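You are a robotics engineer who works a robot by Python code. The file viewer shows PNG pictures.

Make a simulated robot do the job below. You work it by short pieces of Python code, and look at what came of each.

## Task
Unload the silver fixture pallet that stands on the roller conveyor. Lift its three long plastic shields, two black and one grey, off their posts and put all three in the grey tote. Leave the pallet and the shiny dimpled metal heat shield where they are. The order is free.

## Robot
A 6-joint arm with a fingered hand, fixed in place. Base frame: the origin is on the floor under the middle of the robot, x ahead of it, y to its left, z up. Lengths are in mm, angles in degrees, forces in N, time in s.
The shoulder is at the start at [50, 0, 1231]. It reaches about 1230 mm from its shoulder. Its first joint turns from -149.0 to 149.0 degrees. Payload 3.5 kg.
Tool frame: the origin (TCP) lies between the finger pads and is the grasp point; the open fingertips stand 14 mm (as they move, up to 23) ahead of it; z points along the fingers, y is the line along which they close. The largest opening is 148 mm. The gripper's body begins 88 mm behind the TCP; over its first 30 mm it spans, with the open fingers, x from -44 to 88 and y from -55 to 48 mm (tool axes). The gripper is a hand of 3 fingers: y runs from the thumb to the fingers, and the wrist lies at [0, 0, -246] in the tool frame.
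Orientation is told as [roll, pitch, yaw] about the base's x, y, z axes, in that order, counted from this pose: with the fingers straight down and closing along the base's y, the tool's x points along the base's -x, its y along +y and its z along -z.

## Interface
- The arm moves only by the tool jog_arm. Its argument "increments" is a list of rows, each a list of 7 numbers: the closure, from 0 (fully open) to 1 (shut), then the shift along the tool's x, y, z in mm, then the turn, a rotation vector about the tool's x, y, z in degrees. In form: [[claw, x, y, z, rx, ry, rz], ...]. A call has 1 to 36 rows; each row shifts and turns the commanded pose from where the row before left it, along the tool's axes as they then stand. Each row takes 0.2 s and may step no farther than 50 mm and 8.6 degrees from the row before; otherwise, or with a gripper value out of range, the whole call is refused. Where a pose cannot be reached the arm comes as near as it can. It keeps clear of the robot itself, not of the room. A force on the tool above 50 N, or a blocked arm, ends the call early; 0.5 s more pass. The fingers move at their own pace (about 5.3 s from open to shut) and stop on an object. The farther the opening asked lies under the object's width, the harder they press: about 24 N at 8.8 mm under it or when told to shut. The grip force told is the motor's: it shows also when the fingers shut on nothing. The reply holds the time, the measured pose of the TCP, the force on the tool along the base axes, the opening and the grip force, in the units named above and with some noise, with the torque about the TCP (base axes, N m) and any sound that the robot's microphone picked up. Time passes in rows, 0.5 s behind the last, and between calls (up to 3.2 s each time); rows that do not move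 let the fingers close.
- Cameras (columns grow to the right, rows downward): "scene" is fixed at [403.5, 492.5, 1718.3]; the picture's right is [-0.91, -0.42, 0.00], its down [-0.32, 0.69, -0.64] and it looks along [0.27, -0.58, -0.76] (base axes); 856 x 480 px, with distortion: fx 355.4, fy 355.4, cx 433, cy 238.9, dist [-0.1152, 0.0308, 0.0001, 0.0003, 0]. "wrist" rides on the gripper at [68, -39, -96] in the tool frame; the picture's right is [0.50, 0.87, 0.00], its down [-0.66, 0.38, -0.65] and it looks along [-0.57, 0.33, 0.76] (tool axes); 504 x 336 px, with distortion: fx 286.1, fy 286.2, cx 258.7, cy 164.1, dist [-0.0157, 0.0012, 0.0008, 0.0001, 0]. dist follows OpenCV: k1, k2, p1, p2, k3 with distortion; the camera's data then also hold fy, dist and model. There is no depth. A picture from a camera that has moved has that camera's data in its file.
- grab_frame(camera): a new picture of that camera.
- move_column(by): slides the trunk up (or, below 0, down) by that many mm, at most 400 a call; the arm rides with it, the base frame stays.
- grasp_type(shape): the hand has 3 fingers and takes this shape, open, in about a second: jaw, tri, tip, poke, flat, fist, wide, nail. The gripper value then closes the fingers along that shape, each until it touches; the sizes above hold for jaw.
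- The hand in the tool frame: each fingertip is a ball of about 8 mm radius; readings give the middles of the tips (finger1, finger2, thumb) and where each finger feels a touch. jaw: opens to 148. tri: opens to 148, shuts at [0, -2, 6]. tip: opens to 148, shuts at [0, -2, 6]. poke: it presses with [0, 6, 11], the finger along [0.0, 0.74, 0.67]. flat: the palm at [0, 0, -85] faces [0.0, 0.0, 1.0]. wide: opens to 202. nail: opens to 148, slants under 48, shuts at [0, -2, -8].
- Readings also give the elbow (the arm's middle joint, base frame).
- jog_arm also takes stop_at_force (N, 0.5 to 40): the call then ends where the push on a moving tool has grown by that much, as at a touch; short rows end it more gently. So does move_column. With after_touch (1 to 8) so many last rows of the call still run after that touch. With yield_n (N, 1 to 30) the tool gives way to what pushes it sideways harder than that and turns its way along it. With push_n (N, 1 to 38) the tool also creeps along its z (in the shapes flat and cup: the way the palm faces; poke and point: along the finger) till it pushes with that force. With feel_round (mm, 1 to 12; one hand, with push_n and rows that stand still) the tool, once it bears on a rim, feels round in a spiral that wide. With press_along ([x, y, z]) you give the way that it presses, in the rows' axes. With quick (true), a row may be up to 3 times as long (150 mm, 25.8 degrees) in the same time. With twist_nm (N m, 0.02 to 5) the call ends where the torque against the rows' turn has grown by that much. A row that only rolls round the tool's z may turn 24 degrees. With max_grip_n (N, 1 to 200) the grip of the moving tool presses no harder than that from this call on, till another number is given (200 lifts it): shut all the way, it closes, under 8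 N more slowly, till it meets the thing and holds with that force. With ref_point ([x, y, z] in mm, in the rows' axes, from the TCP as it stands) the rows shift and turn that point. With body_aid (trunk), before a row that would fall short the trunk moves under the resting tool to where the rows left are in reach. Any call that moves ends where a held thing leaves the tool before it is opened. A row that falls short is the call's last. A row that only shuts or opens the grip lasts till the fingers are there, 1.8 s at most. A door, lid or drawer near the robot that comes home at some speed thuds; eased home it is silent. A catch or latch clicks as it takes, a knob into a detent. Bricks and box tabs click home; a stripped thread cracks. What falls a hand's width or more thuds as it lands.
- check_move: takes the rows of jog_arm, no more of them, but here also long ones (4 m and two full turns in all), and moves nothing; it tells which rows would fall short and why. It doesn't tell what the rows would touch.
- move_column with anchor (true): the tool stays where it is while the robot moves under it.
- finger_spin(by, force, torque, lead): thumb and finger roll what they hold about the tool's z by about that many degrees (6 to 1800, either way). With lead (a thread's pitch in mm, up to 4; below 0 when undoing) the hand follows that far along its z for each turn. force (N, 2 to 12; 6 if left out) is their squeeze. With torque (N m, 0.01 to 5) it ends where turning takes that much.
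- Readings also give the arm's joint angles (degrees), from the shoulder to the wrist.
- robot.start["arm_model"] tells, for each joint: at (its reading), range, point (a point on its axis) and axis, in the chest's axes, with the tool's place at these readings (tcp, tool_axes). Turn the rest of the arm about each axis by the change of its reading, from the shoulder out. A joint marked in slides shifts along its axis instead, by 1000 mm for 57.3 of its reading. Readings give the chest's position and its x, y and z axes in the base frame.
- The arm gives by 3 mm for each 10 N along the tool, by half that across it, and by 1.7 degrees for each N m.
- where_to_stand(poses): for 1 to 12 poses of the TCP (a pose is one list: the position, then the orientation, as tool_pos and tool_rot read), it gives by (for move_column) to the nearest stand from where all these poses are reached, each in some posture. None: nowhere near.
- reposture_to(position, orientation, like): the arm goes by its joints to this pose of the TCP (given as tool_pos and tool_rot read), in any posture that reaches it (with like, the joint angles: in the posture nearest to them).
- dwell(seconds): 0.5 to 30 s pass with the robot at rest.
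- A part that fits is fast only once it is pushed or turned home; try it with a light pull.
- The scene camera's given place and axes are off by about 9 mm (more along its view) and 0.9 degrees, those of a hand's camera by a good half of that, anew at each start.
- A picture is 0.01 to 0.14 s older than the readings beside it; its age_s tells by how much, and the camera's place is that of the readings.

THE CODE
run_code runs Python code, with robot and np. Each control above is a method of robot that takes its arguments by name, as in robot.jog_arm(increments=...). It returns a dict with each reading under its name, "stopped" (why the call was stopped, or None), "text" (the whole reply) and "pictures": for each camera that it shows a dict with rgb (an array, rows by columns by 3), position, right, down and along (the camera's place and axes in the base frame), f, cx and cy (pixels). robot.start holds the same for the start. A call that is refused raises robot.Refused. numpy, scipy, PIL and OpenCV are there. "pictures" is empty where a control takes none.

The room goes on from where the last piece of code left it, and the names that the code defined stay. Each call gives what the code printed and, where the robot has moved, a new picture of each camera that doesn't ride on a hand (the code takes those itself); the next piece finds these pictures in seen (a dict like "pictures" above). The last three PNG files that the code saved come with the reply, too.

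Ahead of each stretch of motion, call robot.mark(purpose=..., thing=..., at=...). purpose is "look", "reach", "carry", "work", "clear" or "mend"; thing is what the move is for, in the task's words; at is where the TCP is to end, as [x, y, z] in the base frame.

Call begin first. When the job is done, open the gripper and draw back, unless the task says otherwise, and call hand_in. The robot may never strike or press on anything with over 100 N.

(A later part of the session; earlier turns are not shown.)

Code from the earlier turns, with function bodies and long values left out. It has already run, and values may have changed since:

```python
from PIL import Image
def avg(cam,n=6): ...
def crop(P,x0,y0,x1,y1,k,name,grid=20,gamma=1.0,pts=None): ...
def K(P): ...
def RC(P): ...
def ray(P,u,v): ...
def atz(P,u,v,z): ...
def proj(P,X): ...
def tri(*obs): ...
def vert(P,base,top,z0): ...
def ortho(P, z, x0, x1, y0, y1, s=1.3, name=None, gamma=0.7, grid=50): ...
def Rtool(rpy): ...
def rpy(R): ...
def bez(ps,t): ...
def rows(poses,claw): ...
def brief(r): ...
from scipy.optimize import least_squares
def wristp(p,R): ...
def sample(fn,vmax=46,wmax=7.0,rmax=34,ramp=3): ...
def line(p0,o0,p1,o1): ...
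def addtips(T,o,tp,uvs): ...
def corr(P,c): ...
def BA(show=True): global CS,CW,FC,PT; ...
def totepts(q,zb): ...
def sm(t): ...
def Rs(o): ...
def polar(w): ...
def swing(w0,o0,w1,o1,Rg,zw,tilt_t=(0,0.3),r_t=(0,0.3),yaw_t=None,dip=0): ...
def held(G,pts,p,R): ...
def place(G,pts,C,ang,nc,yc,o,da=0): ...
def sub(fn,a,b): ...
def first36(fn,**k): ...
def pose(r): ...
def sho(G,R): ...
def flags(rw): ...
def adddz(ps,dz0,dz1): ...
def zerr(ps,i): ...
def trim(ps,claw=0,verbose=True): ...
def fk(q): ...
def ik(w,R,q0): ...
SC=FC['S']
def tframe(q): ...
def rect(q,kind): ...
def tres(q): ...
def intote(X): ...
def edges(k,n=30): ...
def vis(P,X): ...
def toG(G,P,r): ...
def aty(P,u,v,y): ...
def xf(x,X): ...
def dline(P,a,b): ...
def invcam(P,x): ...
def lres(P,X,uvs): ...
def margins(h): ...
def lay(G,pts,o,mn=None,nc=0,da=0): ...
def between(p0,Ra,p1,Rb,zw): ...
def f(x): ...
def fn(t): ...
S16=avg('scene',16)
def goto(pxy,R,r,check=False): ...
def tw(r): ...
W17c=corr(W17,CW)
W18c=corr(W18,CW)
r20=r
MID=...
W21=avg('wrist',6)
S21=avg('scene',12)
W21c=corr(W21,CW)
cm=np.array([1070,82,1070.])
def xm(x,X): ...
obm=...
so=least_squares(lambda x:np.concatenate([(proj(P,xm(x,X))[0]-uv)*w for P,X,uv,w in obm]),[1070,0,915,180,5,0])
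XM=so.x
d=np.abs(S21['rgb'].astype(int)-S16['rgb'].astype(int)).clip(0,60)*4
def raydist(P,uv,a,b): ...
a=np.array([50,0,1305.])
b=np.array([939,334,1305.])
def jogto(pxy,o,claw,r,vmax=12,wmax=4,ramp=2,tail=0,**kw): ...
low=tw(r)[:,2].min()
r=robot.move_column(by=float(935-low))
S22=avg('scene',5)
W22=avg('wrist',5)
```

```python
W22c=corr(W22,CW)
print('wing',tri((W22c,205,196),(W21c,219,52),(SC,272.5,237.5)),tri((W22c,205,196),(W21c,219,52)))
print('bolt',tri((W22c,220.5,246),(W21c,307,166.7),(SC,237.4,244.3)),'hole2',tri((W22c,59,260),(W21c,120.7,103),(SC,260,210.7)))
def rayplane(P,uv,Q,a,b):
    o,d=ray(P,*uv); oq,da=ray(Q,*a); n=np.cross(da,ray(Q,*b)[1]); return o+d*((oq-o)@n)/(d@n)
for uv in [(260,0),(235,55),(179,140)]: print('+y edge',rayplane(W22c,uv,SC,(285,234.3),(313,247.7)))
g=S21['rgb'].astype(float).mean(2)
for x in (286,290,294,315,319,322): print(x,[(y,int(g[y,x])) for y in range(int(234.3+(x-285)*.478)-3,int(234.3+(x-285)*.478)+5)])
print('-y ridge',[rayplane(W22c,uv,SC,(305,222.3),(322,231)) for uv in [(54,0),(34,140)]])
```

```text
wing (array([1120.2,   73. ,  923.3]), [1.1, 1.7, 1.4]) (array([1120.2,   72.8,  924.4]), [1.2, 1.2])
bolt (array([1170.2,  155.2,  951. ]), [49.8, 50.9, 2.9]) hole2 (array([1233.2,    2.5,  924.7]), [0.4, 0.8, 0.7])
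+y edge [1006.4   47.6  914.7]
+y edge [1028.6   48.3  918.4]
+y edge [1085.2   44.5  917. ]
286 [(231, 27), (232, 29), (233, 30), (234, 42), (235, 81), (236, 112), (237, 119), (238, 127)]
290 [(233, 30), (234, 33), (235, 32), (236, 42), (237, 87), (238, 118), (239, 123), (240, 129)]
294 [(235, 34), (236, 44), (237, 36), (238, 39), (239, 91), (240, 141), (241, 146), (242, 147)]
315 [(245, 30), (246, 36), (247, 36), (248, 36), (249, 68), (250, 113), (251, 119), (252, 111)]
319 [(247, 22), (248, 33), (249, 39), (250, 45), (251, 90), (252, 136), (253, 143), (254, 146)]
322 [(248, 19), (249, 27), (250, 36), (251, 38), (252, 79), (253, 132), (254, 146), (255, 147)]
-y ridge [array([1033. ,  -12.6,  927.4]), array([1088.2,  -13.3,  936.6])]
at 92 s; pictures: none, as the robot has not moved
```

```python
r=robot.move_column(by=-20,stop_at_force=3); brief(r); print(tw(r))
r=jogto([1056,45],[12,-3.5,0],1,r,vmax=5,stop_at_force=8); brief(r); print(tw(r))
S23=avg('scene',6); W23=avg('wrist',5); r23=r
crop(W23,0,0,504,336,3,'w.png',gamma=0.6)
crop(S23,200,150,380,275,8,'b.png',grid=10,gamma=0.6)
ortho(corr(S23,CS),916,820,1380,-160,140,1.9,'a.png',0.6,grid=20);
```

```text
{'stopped': None, 'time_s': 93.5, 'tool_pos': [1055.7, 68.4, 923.7], 'tool_rot': [11.7, -3.6, 0.0], 'wrist_force': [-0.2, 0.5, -0.2], 'ft_torque': [-0.01, 0.0, 0.03], 'opening': 0.0, 'gripper_force': 2.9, 'shape': 'wide', 'fingertips': [[6.7, 4.8, 5.9], [-7.4, 5.2, 6.4], [0.9, -5.7, 5.9]], 'joint angles': [-1.1, 0.0, 15.8, 15.8, 11.7, -86.2, -89.6], 'trunk travel left (down, up)': [-678.0, 292.0], 'chest position': [0.1, 0.2, 1163.0]}
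[[1049.3   74.3  918.5]
 [1063.4   74.8  919. ]
 [1055.2   64.   916.7]]
rows 7 zerr 0.375 ok wrist r 991.4
{'stopped': None, 'time_s': 95.4, 'tool_pos': [1056.4, 46.7, 923.2], 'tool_rot': [12.2, -3.5, 0.0], 'wrist_force': [0.7, 0.9, 0.5], 'ft_torque': [-0.02, 0.0, 0.04], 'opening': 0.1, 'gripper_force': 2.8, 'shape': 'wide', 'fingertips': [[6.7, 4.8, 5.9], [-7.4, 5.2, 6.4], [0.0, -6.4, 5.0]], 'joint angles': [0.3, 0.0, 15.8, 15.8, 12.2, -86.7, -91.0], "joints allow a turn about the tool's z of": [260.0, -80.0], 'trunk travel left (down, up)': [-678.0, 292.0], 'chest position': [0.1, 0.2, 1163.1]}
[[1050.    52.6  918. ]
 [1064.1   53.1  918.5]
 [1056.8   41.5  917. ]]
at 95 s; pictures: scene, w.png, b.png, a.png
```

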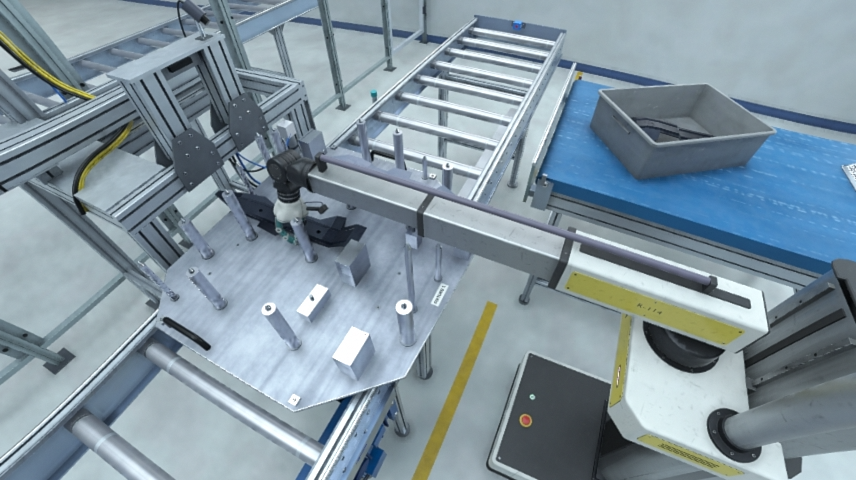

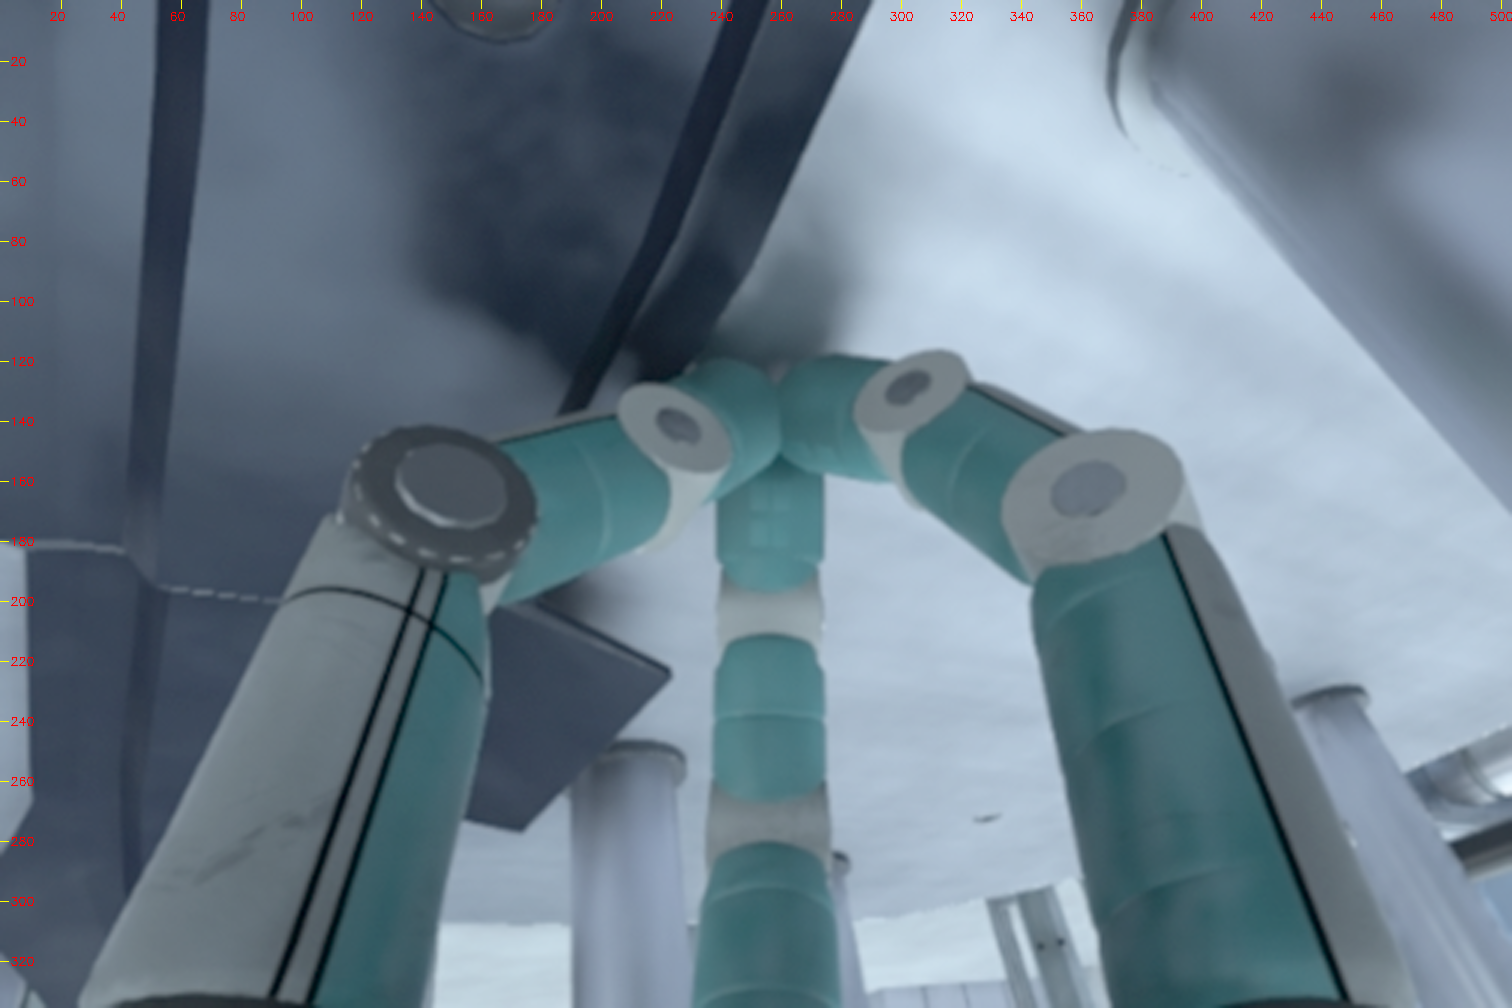

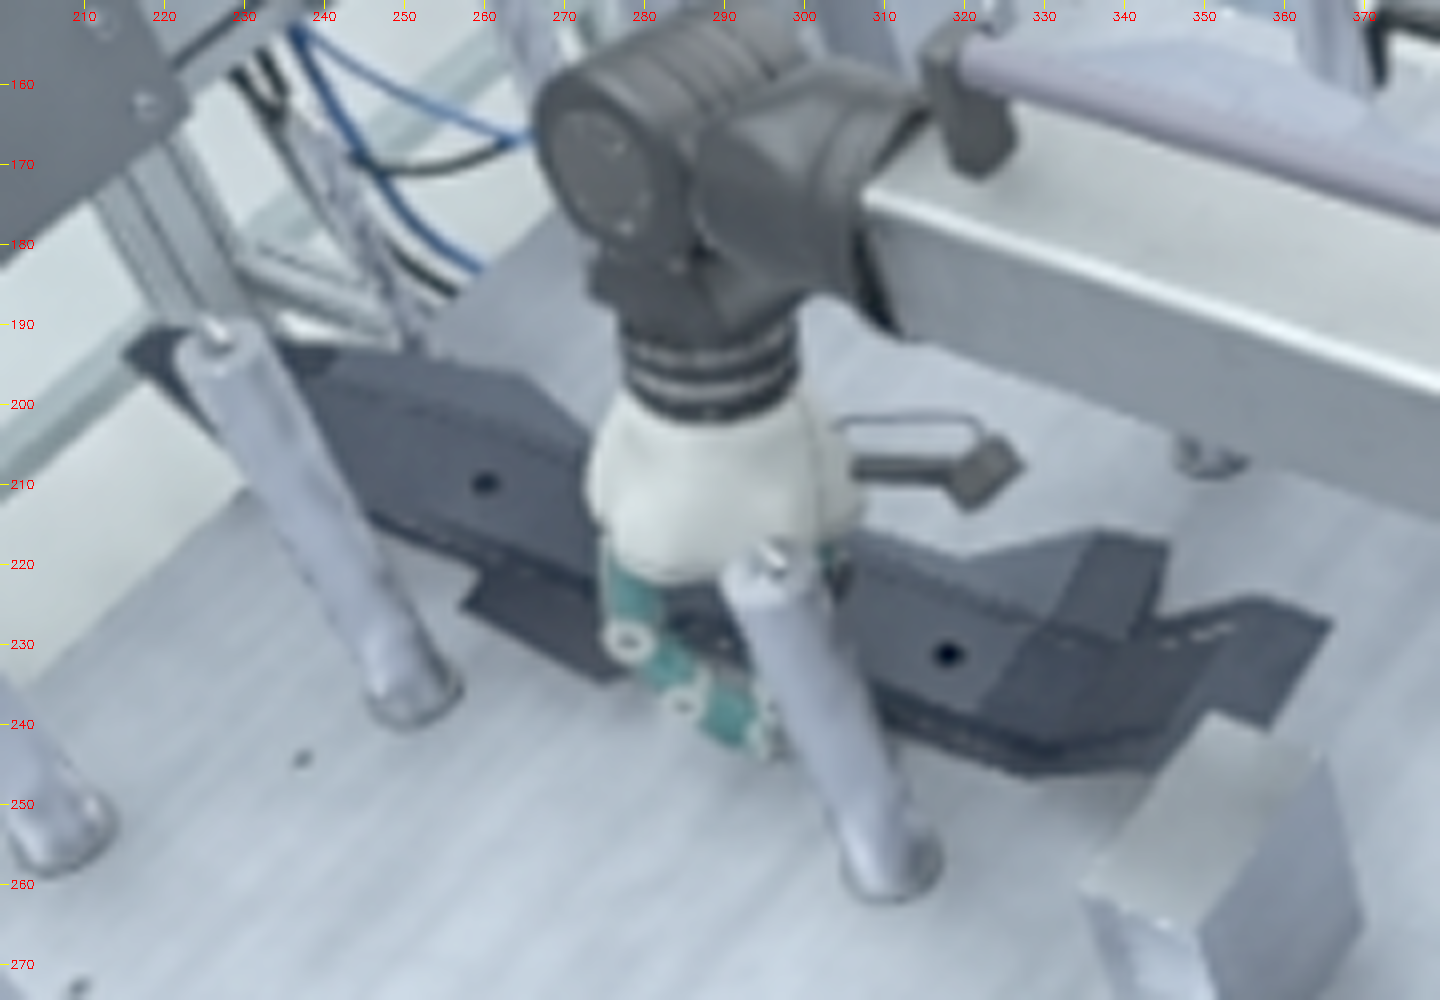

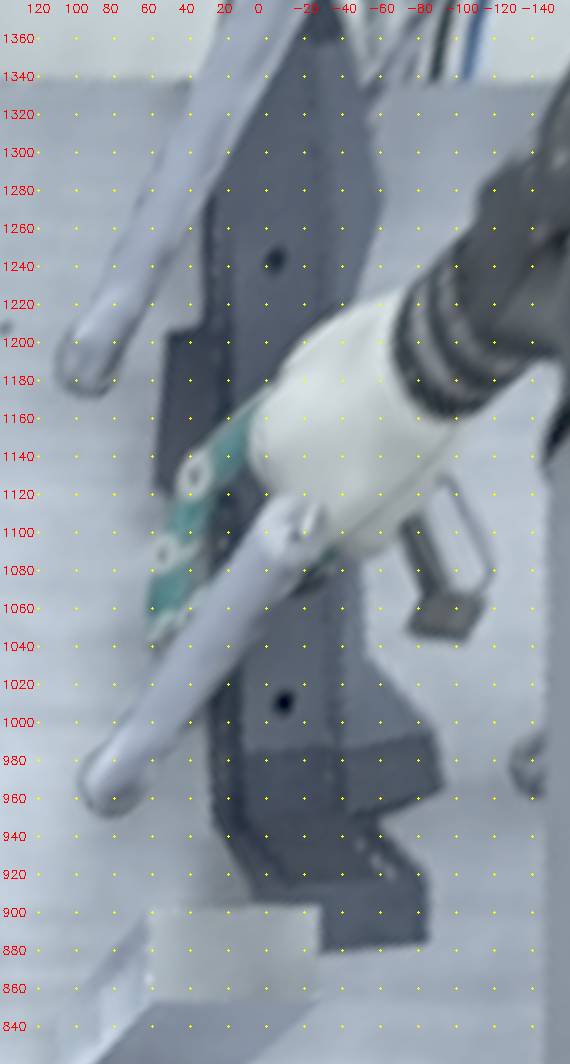

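```python
robot.mark(purpose='mend',thing='narrow black plastic shield',at=[1035,8,917])
r=robot.move_column(by=30); brief(r)
r=jogto([1035,8.5],[0,0,1],0.345,r,vmax=6,tail=6); brief(r); print(tw(r))
S24=avg('scene',6); W24=avg('wrist',6); r24=r; W24c=corr(W24,CW)
t=tw(r); t[:,2]=916
crop(W24,0,0,504,336,3,'w.png',gamma=0.6,pts=proj(W24c,np.vstack([t+[8*np.cos(a),8*np.sin(a),0] for a in np.arange(0,6.28,.5)])))
crop(S24,200,150,380,275,8,'b.png',grid=10,gamma=0.6)
ortho(W24c,916,940,1220,-100,100,3,'a.png',0.6,grid=20);
```

```text
{'stopped': None, 'time_s': 96.2, 'tool_pos': [1055.6, 46.0, 953.6], 'tool_rot': [12.2, -3.5, 0.0], 'wrist_force': [0.2, -0.5, 0.6], 'ft_torque': [0.01, 0.03, -0.01], 'opening': 1.2, 'gripper_force': 3.5, 'shape': 'wide', 'fingertips': [[6.7, 4.8, 5.9], [-7.1, 3.6, 6.0], [0.2, -7.3, 4.2]], 'joint angles': [0.3, 0.0, 15.8, 15.8, 12.2, -86.7, -91.0], 'trunk travel left (down, up)': [-708.0, 262.0], 'chest position': [-0.9, -0.8, 1192.1]}
rows 16 zerr 0.375 ok wrist r 991.0
{'stopped': None, 'time_s': 99.5, 'tool_pos': [1035.1, 7.8, 947.1], 'tool_rot': [0.0, 0.3, 1.2], 'wrist_force': [0.3, 0.3, -0.7], 'mean force': [-0.04, -0.23, 0.4], 'ft_torque': [0.0, 0.01, 0.0], 'opening': 134.5, 'gripper_force': 0.1, 'shape': 'wide', 'fingertips': [[65.8, 37.8, 5.5], [-64.1, 37.5, 5.7], [0.0, -74.3, 5.8]], 'joint angles': [-0.5, 0.0, 15.6, 15.6, 0.1, -90.2, -90.7], "joints allow a turn about the tool's z of": [260.0, -80.0], 'trunk travel left (down, up)': [-708.0, 262.0], 'chest position': [-0.6, -0.7, 1191.6]}
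[[ 968.5   44.2  941.9]
 [1098.4   46.6  941.1]
 [1036.6  -66.5  941.3]]
at 100 s; pictures: scene, w.png, b.png, a.png
```

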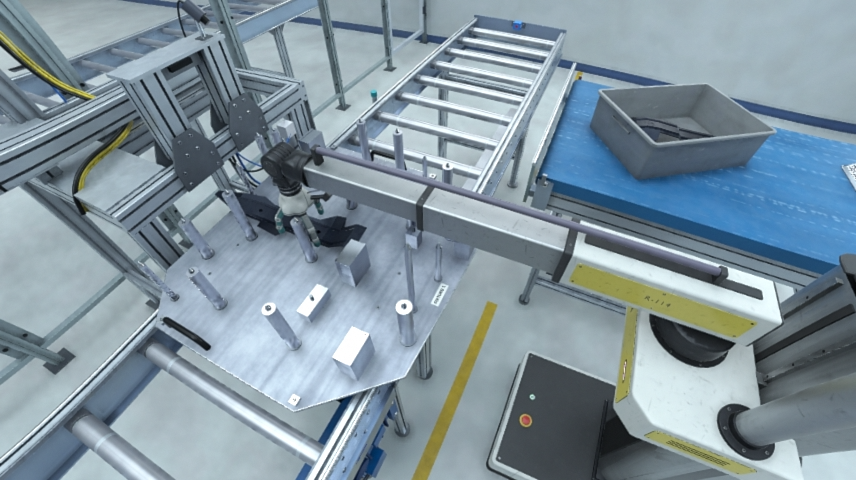

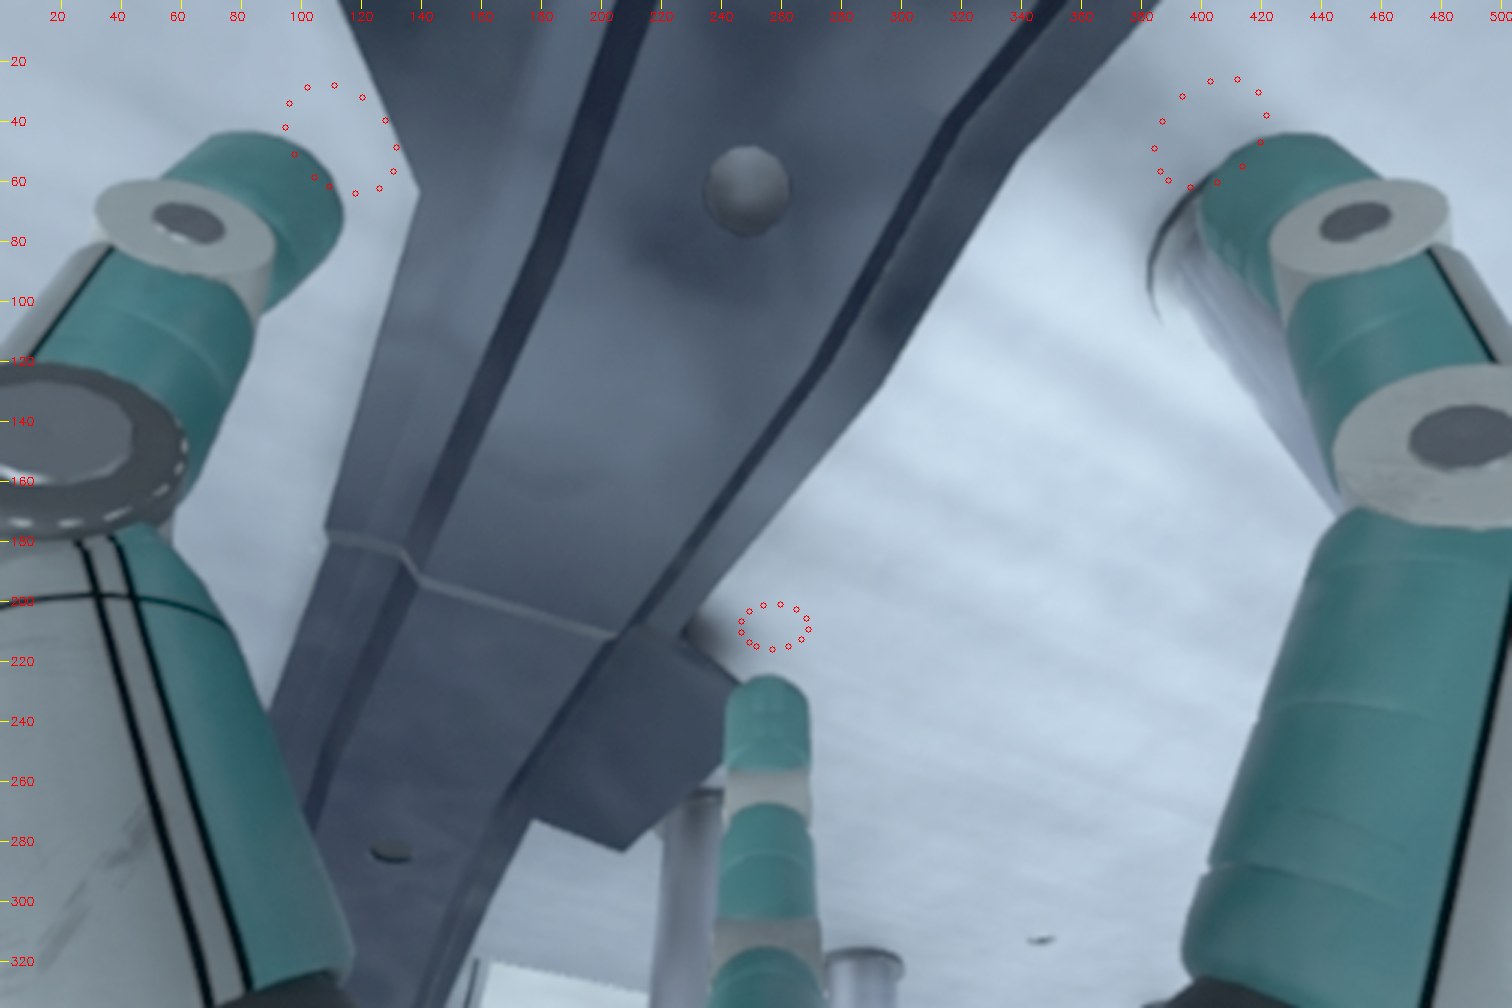

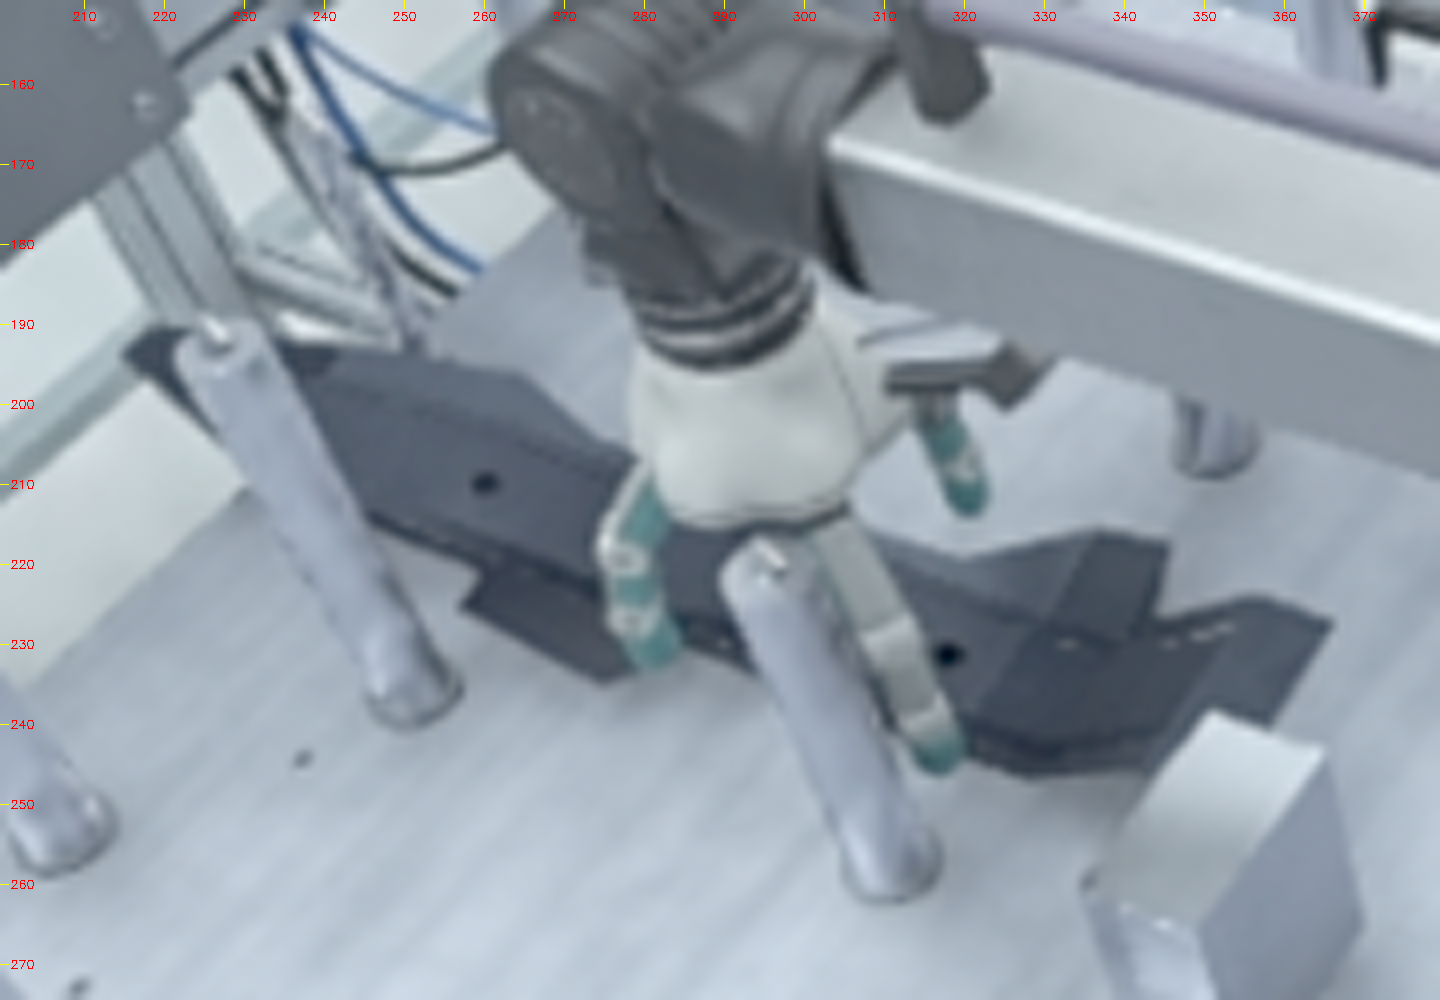

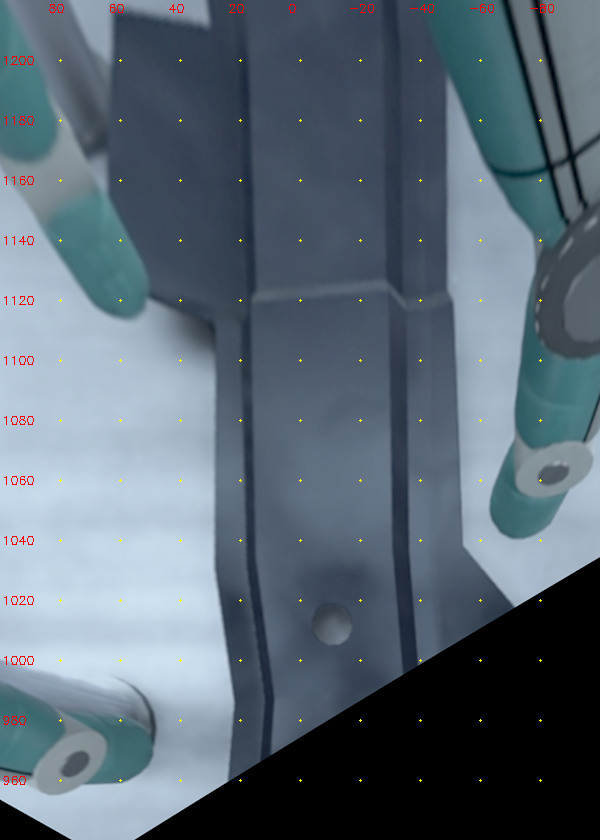

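```python
W23c=corr(W23,CW)
print('kink',tri((W23c,251,88),(W24c,293,129)),'-y step',tri((W23c,8,181),(W24c,108,177)),'notch',tri((W24c,139.5,63),(SC,320.3,219.2)),'wing notch',tri((W23c,178,200),(W24c,226,211)),'hole1',tri((W24c,248.7,63),(SC,318,231.3)))
r=jogto([1042.5,3.8],[0,0,2.7],0.345,r,vmax=4,ramp=1.5); brief(r); print(tw(r))
r=robot.move_column(by=-36,stop_at_force=2); brief(r); print(tw(r))
W25=avg('wrist',4); r25=r
crop(W25,0,0,504,336,3,'w.png',gamma=0.6)
```

```text
kink (array([1044. ,   41.9,  890.7]), [1.1, 1.1]) -y step (array([1139.3,  -50.9,  901.9]), [1.6, 1.6]) notch (array([1037.6,  -55. ,  914.1]), [1.4, 1.4]) wing notch (array([1117.2,   31.7,  911.8]), [0.8, 0.8]) hole1 (array([1012.3,  -10.5,  914.2]), [0.2, 0.2])
rows 4 zerr 0.125 ok wrist r 992.5
{'stopped': None, 'time_s': 100.7, 'tool_pos': [1043.4, 4.4, 946.7], 'tool_rot': [-0.2, -0.3, 2.6], 'wrist_force': [-0.2, 0.6, 0.3], 'ft_torque': [0.05, 0.03, -0.02], 'opening': 134.5, 'gripper_force': 0.1, 'shape': 'wide', 'fingertips': [[65.8, 37.8, 5.5], [-64.1, 37.5, 5.7], [0.0, -74.3, 5.8]], 'joint angles': [-0.3, 0.0, 15.8, 15.8, -0.2, -89.7, -92.3], "joints allow a turn about the tool's z of": [260.0, -80.0], 'trunk travel left (down, up)': [-708.0, 262.0], 'chest position': [-0.6, -0.6, 1191.6]}
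[[ 976.    39.2  940.7]
 [1105.8   44.8  941.2]
 [1046.8  -69.8  941.2]]
{'stopped': 'the force on the tool changed by as much as was asked; the commanded pose is now the measured one', 'time_s': 103.2, 'tool_pos': [1041.0, 4.7, 919.9], 'tool_rot': [0.0, -0.3, 2.6], 'wrist_force': [-0.2, 0.2, 7.9], 'ft_torque': [0.18, 0.05, 0.02], 'opening': 131.6, 'gripper_force': 4.6, 'shape': 'wide', 'fingertips': [[62.1, 35.6, 6.9], [-61.4, 35.2, 7.4], [0.3, -69.7, 7.0]], 'touch': [[67.5, 37.9, 14.8], [-64.4, 37.5, 14.6], [1.4, -74.7, 15.1]], 'joint angles': [-0.3, 0.0, 15.8, 15.8, 0.0, -89.9, -92.3], 'trunk travel left (down, up)': [-680.0, 290.0], 'chest position': [-1.1, 0.0, 1164.0]}
[[ 977.4   37.4  912.7]
 [1100.8   42.7  912.8]
 [1043.9  -64.9  912.9]]
at 103 s; pictures: scene, w.png
```

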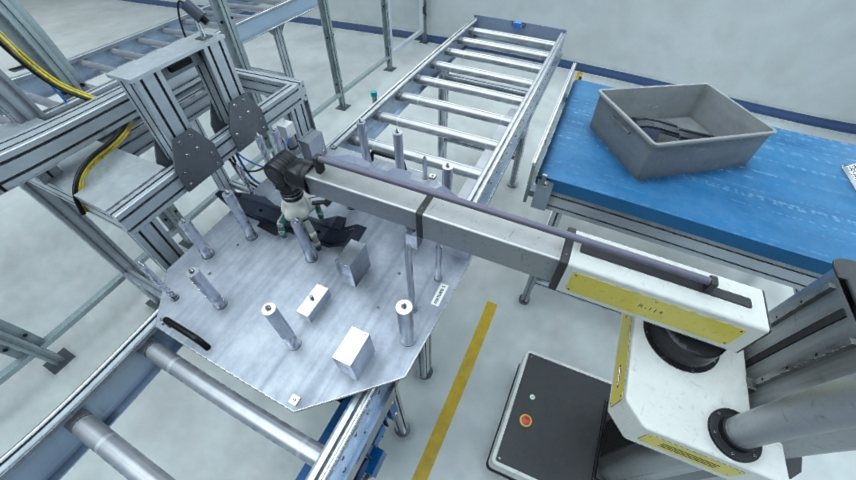

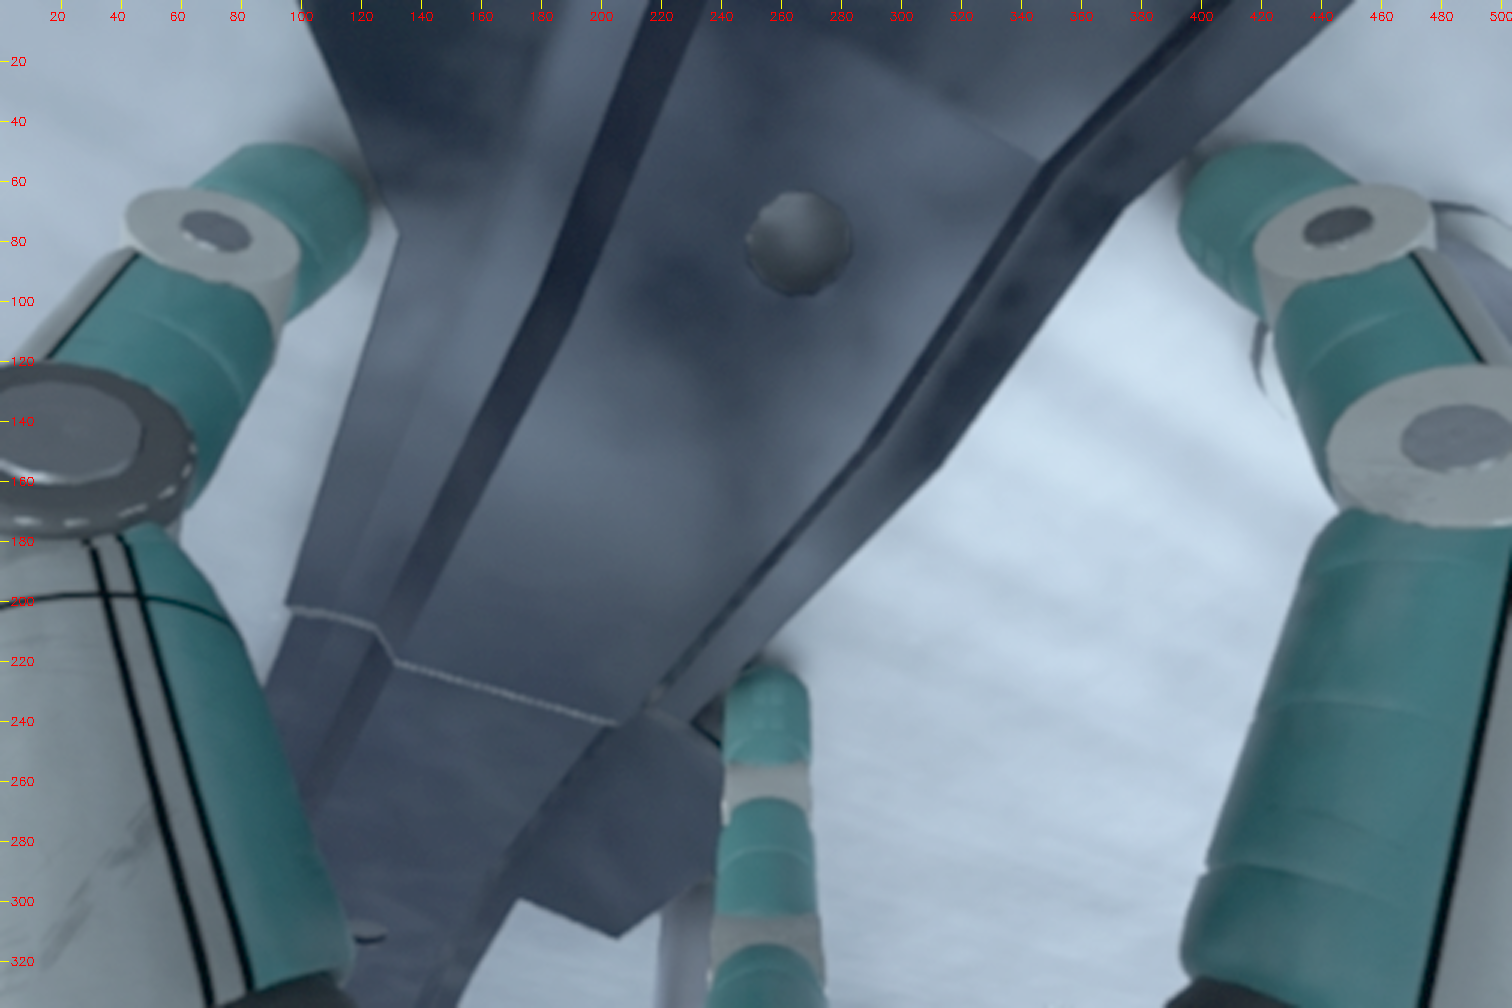

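```python
W25c=corr(W25,CW)
for n,a,b in [('kink',(293,129),(313,156)),('nkink',(340,51),(374,70)),('notch',(139.5,63),(133,78)),('step',(108,177),(95,201)),('wnotch',(226,211),(230,240)),('hole',(248.7,63),(265.7,80.5))]: print(n,tri((W24c,*a),(W25c,*b)))
r=robot.move_column(by=2); brief(r)
```

```text
kink (array([1026.9,   25.3,  923. ]), [0.7, 0.7])
nkink (array([985.1,  21.1, 918.1]), [0.0, 0.0])
notch (array([1039.7,  -53.9,  912.7]), [0.8, 0.8])
step (array([1130. ,  -50.6,  908.1]), [0.6, 0.6])
wnotch (array([1107.5,   27.8,  919.3]), [0.9, 0.9])
hole (array([1007.5,  -12.5,  926.6]), [0.6, 0.6])
{'stopped': 'the held thing left the tool; the commanded pose is now the measured one', 'time_s': 104.3, 'tool_pos': [1043.3, 5.9, 920.3], 'tool_rot': [-0.3, -0.4, 2.6], 'wrist_force': [-0.9, -0.5, 0.1], 'ft_torque': [0.0, -0.02, 0.02], 'opening': 130.7, 'gripper_force': 0.1, 'shape': 'wide', 'fingertips': [[63.7, 36.7, 5.9], [-63.4, 37.1, 6.8], [0.3, -74.2, 5.7]], 'joint angles': [-0.3, 0.0, 15.8, 15.8, -0.2, -89.7, -92.2], 'trunk travel left (down, up)': [-681.0, 289.0], 'chest position': [0.2, 0.5, 1166.8]}
at 104 s; pictures: scene
```

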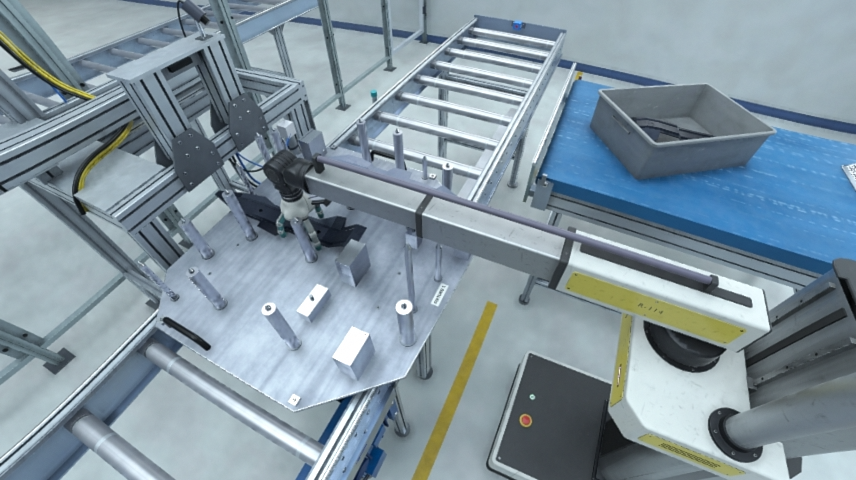

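```python
r=robot.jog_arm(increments=[[1,0,0,0,0,0,0]]*4,max_grip_n=8); brief(r)
if r['gripper_force']<6:
    r=robot.jog_arm(increments=[[1,0,0,0,0,0,0]]*6); brief(r)
W26=avg('wrist',4); r26=r
crop(W26,0,0,504,336,3,'w.png',gamma=0.6)
```

```text
{'stopped': None, 'time_s': 106.9, 'tool_pos': [1043.2, 6.4, 920.6], 'tool_rot': [-0.2, -0.1, 2.6], 'wrist_force': [0.2, 0.8, 2.2], 'mean force': [-0.03, 0.19, 0.46], 'ft_torque': [0.04, 0.11, 0.0], 'opening': 95.9, 'gripper_force': 8.0, 'shape': 'wide', 'fingertips': [[46.9, 28.7, 5.8], [-44.2, 27.9, 6.3], [0.2, -64.3, 5.6]], 'touch': [[46.1, 23.8, 8.6], [-43.9, 23.2, 6.4], [0.6, -57.7, 4.9]], 'joint angles': [-0.3, 0.0, 15.8, 15.8, -0.2, -89.9, -92.3], "joints allow a turn about the tool's z of": [260.0, -80.0], 'trunk travel left (down, up)': [-681.0, 289.0], 'chest position': [-0.0, 0.5, 1166.8]}
at 107 s; pictures: scene, w.png
```

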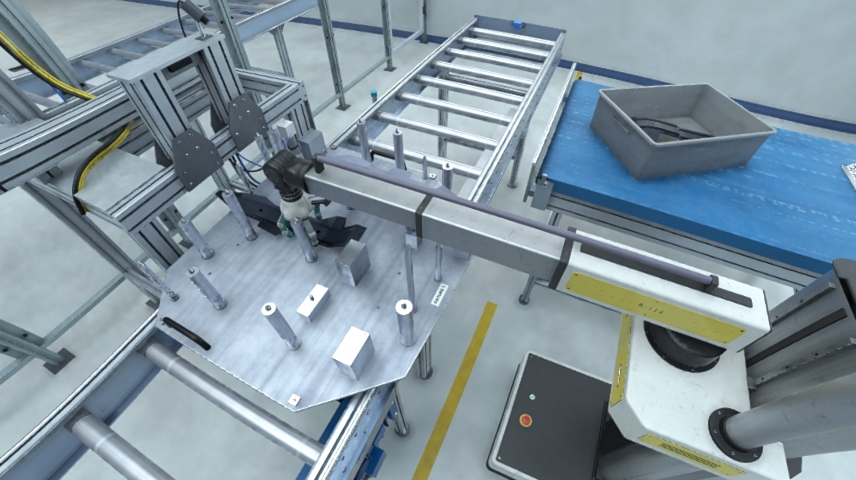

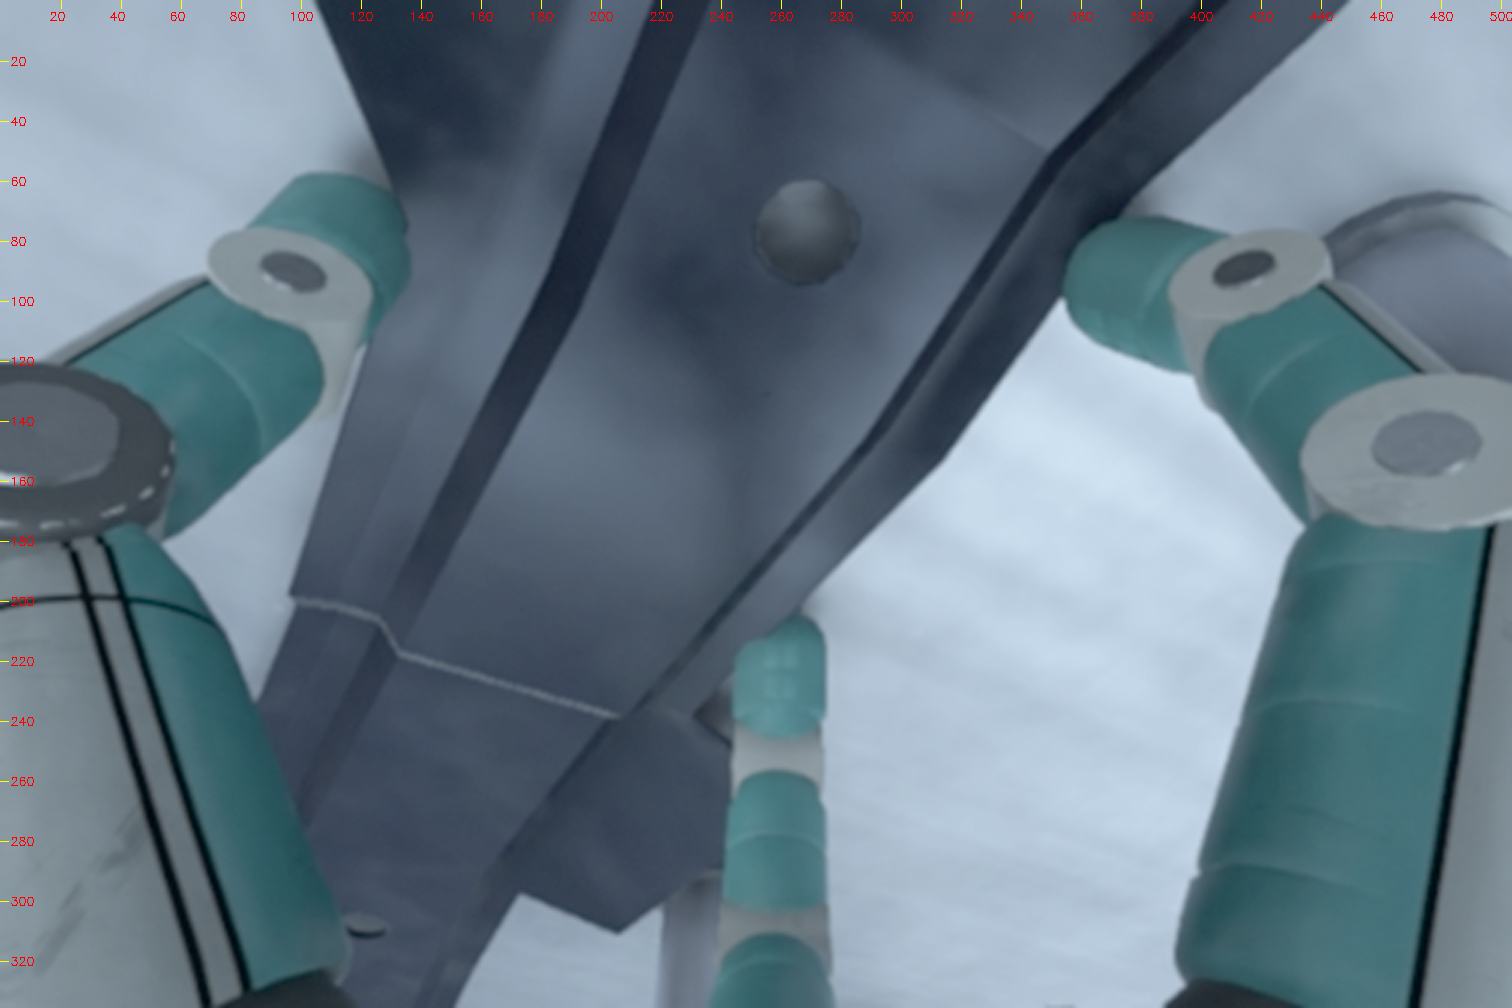

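```python
def bite(r): return [None if t is None else round(f[2]-t[2],1) for f,t in zip(r['fingertips'],r.get('touch',[None]*3))]
r=robot.jog_arm(increments=[[1,0,0,0,0,0,0]],max_grip_n=3); brief(r); print(bite(r))
r=robot.move_column(by=-2.5); brief(r); print(bite(r))
r=robot.jog_arm(increments=[[1,0,0,0,0,0,0]]*3,max_grip_n=10); brief(r); print(bite(r))
W27=avg('wrist',4); r27=r
crop(W27,0,0,504,336,3,'w.png',gamma=0.6)
```

```text
{'stopped': None, 'time_s': 107.6, 'tool_pos': [1043.2, 6.2, 920.5], 'tool_rot': [-0.1, -0.1, 2.6], 'wrist_force': [-0.5, 0.9, 0.9], 'mean force': [-0.28, 0.99, 1.49], 'ft_torque': [0.03, 0.05, -0.01], 'opening': 96.9, 'gripper_force': 3.9, 'shape': 'wide', 'fingertips': [[48.1, 28.6, 5.9], [-45.1, 28.6, 6.0], [0.0, -65.3, 5.8]], 'touch': [[48.2, 23.0, 7.3], [-44.5, 21.4, 5.5], [0.5, -59.3, 4.4]], 'joint angles': [-0.3, 0.0, 15.8, 15.8, -0.1, -89.9, -92.3], "joints allow a turn about the tool's z of": [260.0, -80.0], 'trunk travel left (down, up)': [-681.0, 289.0], 'chest position': [-0.0, 0.5, 1166.8]}
[-1.4, 0.5, 1.4]
{'stopped': None, 'time_s': 108.1, 'tool_pos': [1042.4, 4.4, 920.4], 'tool_rot': [-0.1, -0.2, 2.5], 'wrist_force': [0.5, 0.7, 11.9], 'ft_torque': [0.21, 0.09, 0.06], 'opening': 97.8, 'gripper_force': 2.6, 'shape': 'wide', 'fingertips': [[48.1, 28.6, 5.9], [-45.2, 28.8, 6.6], [0.0, -65.3, 5.8]], 'touch': [[49.9, 26.0, 11.6], [-48.0, 25.1, 11.1], [-0.3, -58.9, 3.9]], 'joint angles': [-0.3, 0.0, 15.8, 15.8, -0.1, -89.8, -92.3], 'trunk travel left (down, up)': [-679.0, 291.0], 'chest position': [-0.0, 0.1, 1164.0]}
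[-5.7, -4.5, 1.9]
{'stopped': None, 'time_s': 108.8, 'tool_pos': [1042.2, 4.7, 920.2], 'tool_rot': [0.1, -0.1, 2.6], 'wrist_force': [1.7, 0.6, 12.4], 'mean force': [1.35, 0.61, 12.16], 'ft_torque': [0.16, 0.18, 0.01], 'opening': 96.2, 'gripper_force': 9.5, 'shape': 'wide', 'fingertips': [[46.8, 28.1, 6.1], [-44.9, 26.8, 5.9], [-0.3, -63.9, 6.3]], 'touch': [[49.3, 25.4, 9.4], [-46.2, 22.8, 8.0], [-0.2, -58.9, 4.3]], 'joint angles': [-0.3, 0.0, 15.9, 15.9, 0.1, -90.0, -92.3], "joints allow a turn about the tool's z of": [260.0, -80.0], 'trunk travel left (down, up)': [-679.0, 291.0], 'chest position': [0.1, 0.1, 1163.9]}
[-3.3, -2.1, 2.0]
at 109 s; pictures: scene, w.png
```

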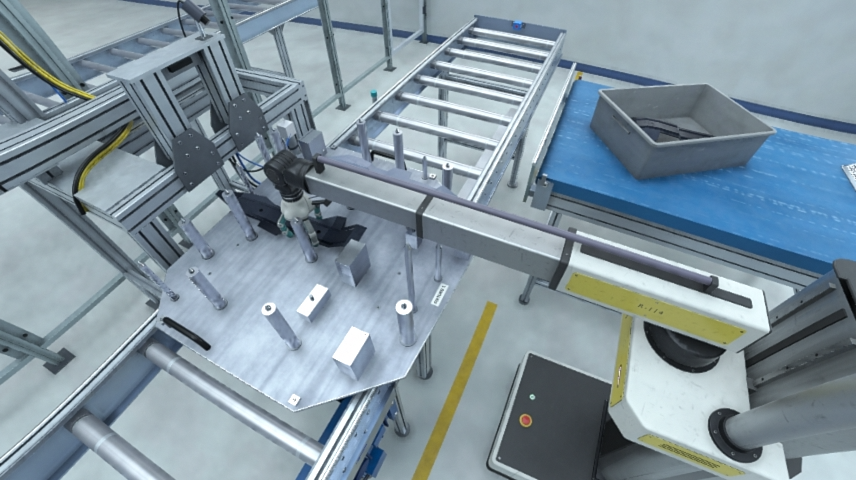

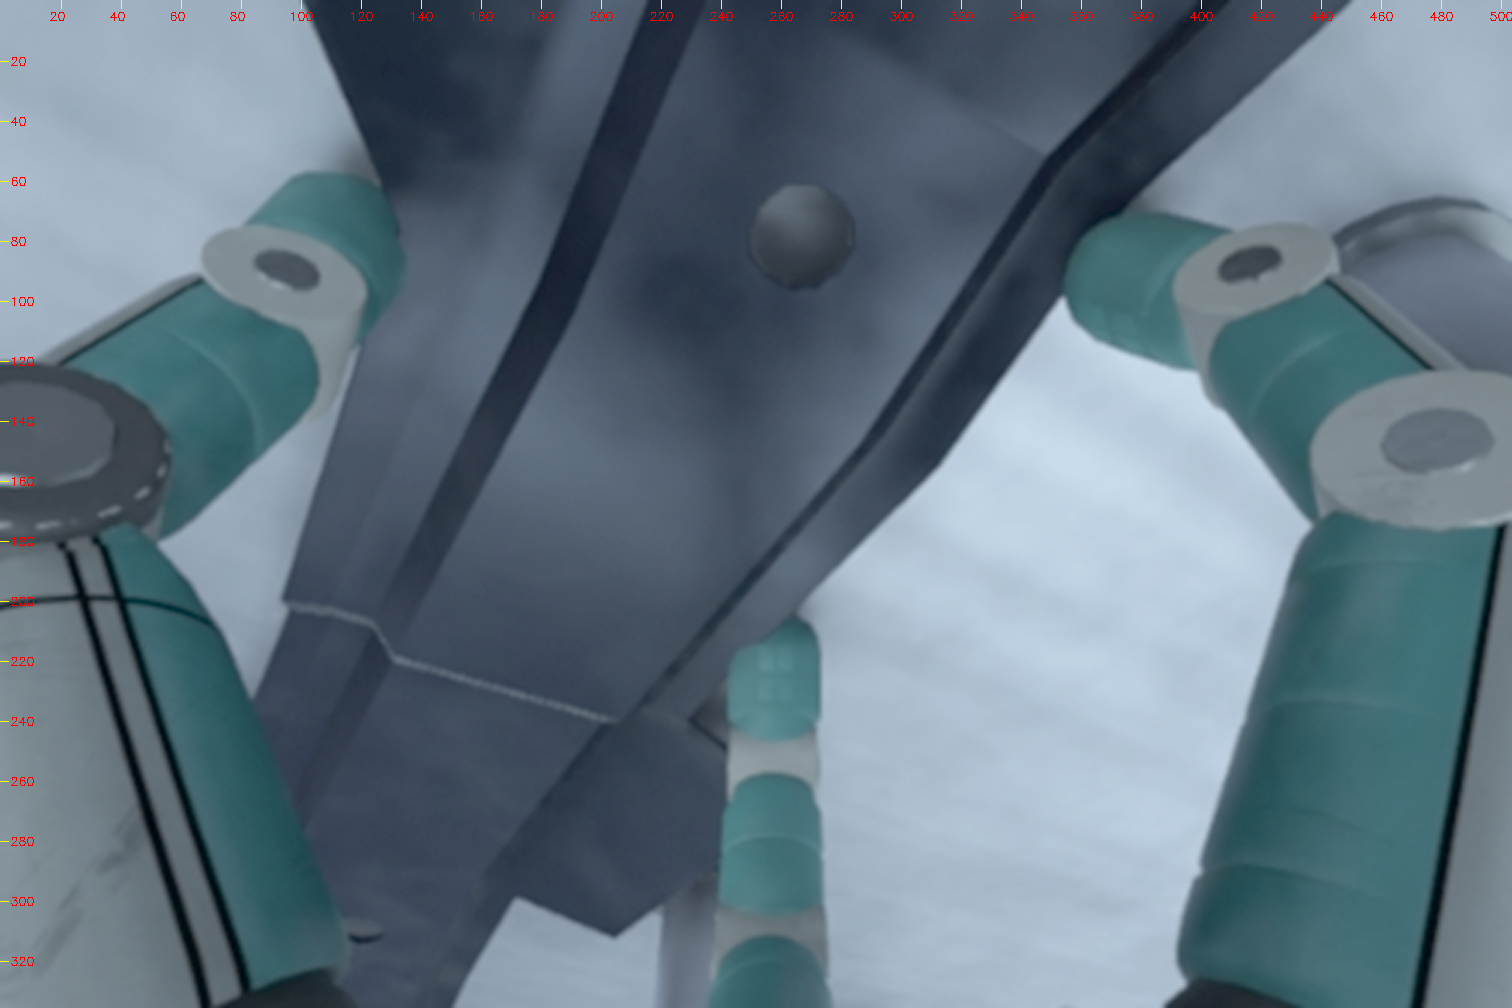

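```python
robot.mark(purpose='mend',thing='narrow black plastic shield',at=[1042,5,1205])
r=robot.move_column(by=16,stop_at_force=25); brief(r); print(bite(r))
r28=r; fr=[robot.grab_frame(camera='wrist')['pictures']['wrist'] for _ in range(2)]
W28=avg('wrist',4); S28=avg('scene',4)
crop(W28,0,0,504,336,3,'w.png',gamma=0.6)
crop(S28,200,150,380,275,8,'b.png',grid=10,gamma=0.6)
```

```text
{'stopped': None, 'time_s': 110.3, 'tool_pos': [1043.5, 3.6, 933.7], 'tool_rot': [-0.2, -0.1, 2.6], 'wrist_force': [-1.0, 0.4, -2.0], 'ft_torque': [0.03, 0.09, -0.02], 'opening': 93.9, 'gripper_force': 10.5, 'shape': 'wide', 'fingertips': [[45.6, 25.7, 5.7], [-44.6, 27.1, 5.1], [-0.3, -63.9, 6.3]], 'touch': [[47.4, 23.3, 13.4], [-42.5, 20.9, 6.4], [0.1, -59.2, 4.7]], 'joint angles': [-0.3, 0.0, 15.9, 15.9, -0.2, -89.9, -92.3], 'trunk travel left (down, up)': [-695.0, 275.0], 'chest position': [0.3, -0.7, 1178.7]}
[-7.7, -1.3, 1.6]
at 110 s; pictures: scene, w.png, b.png
```

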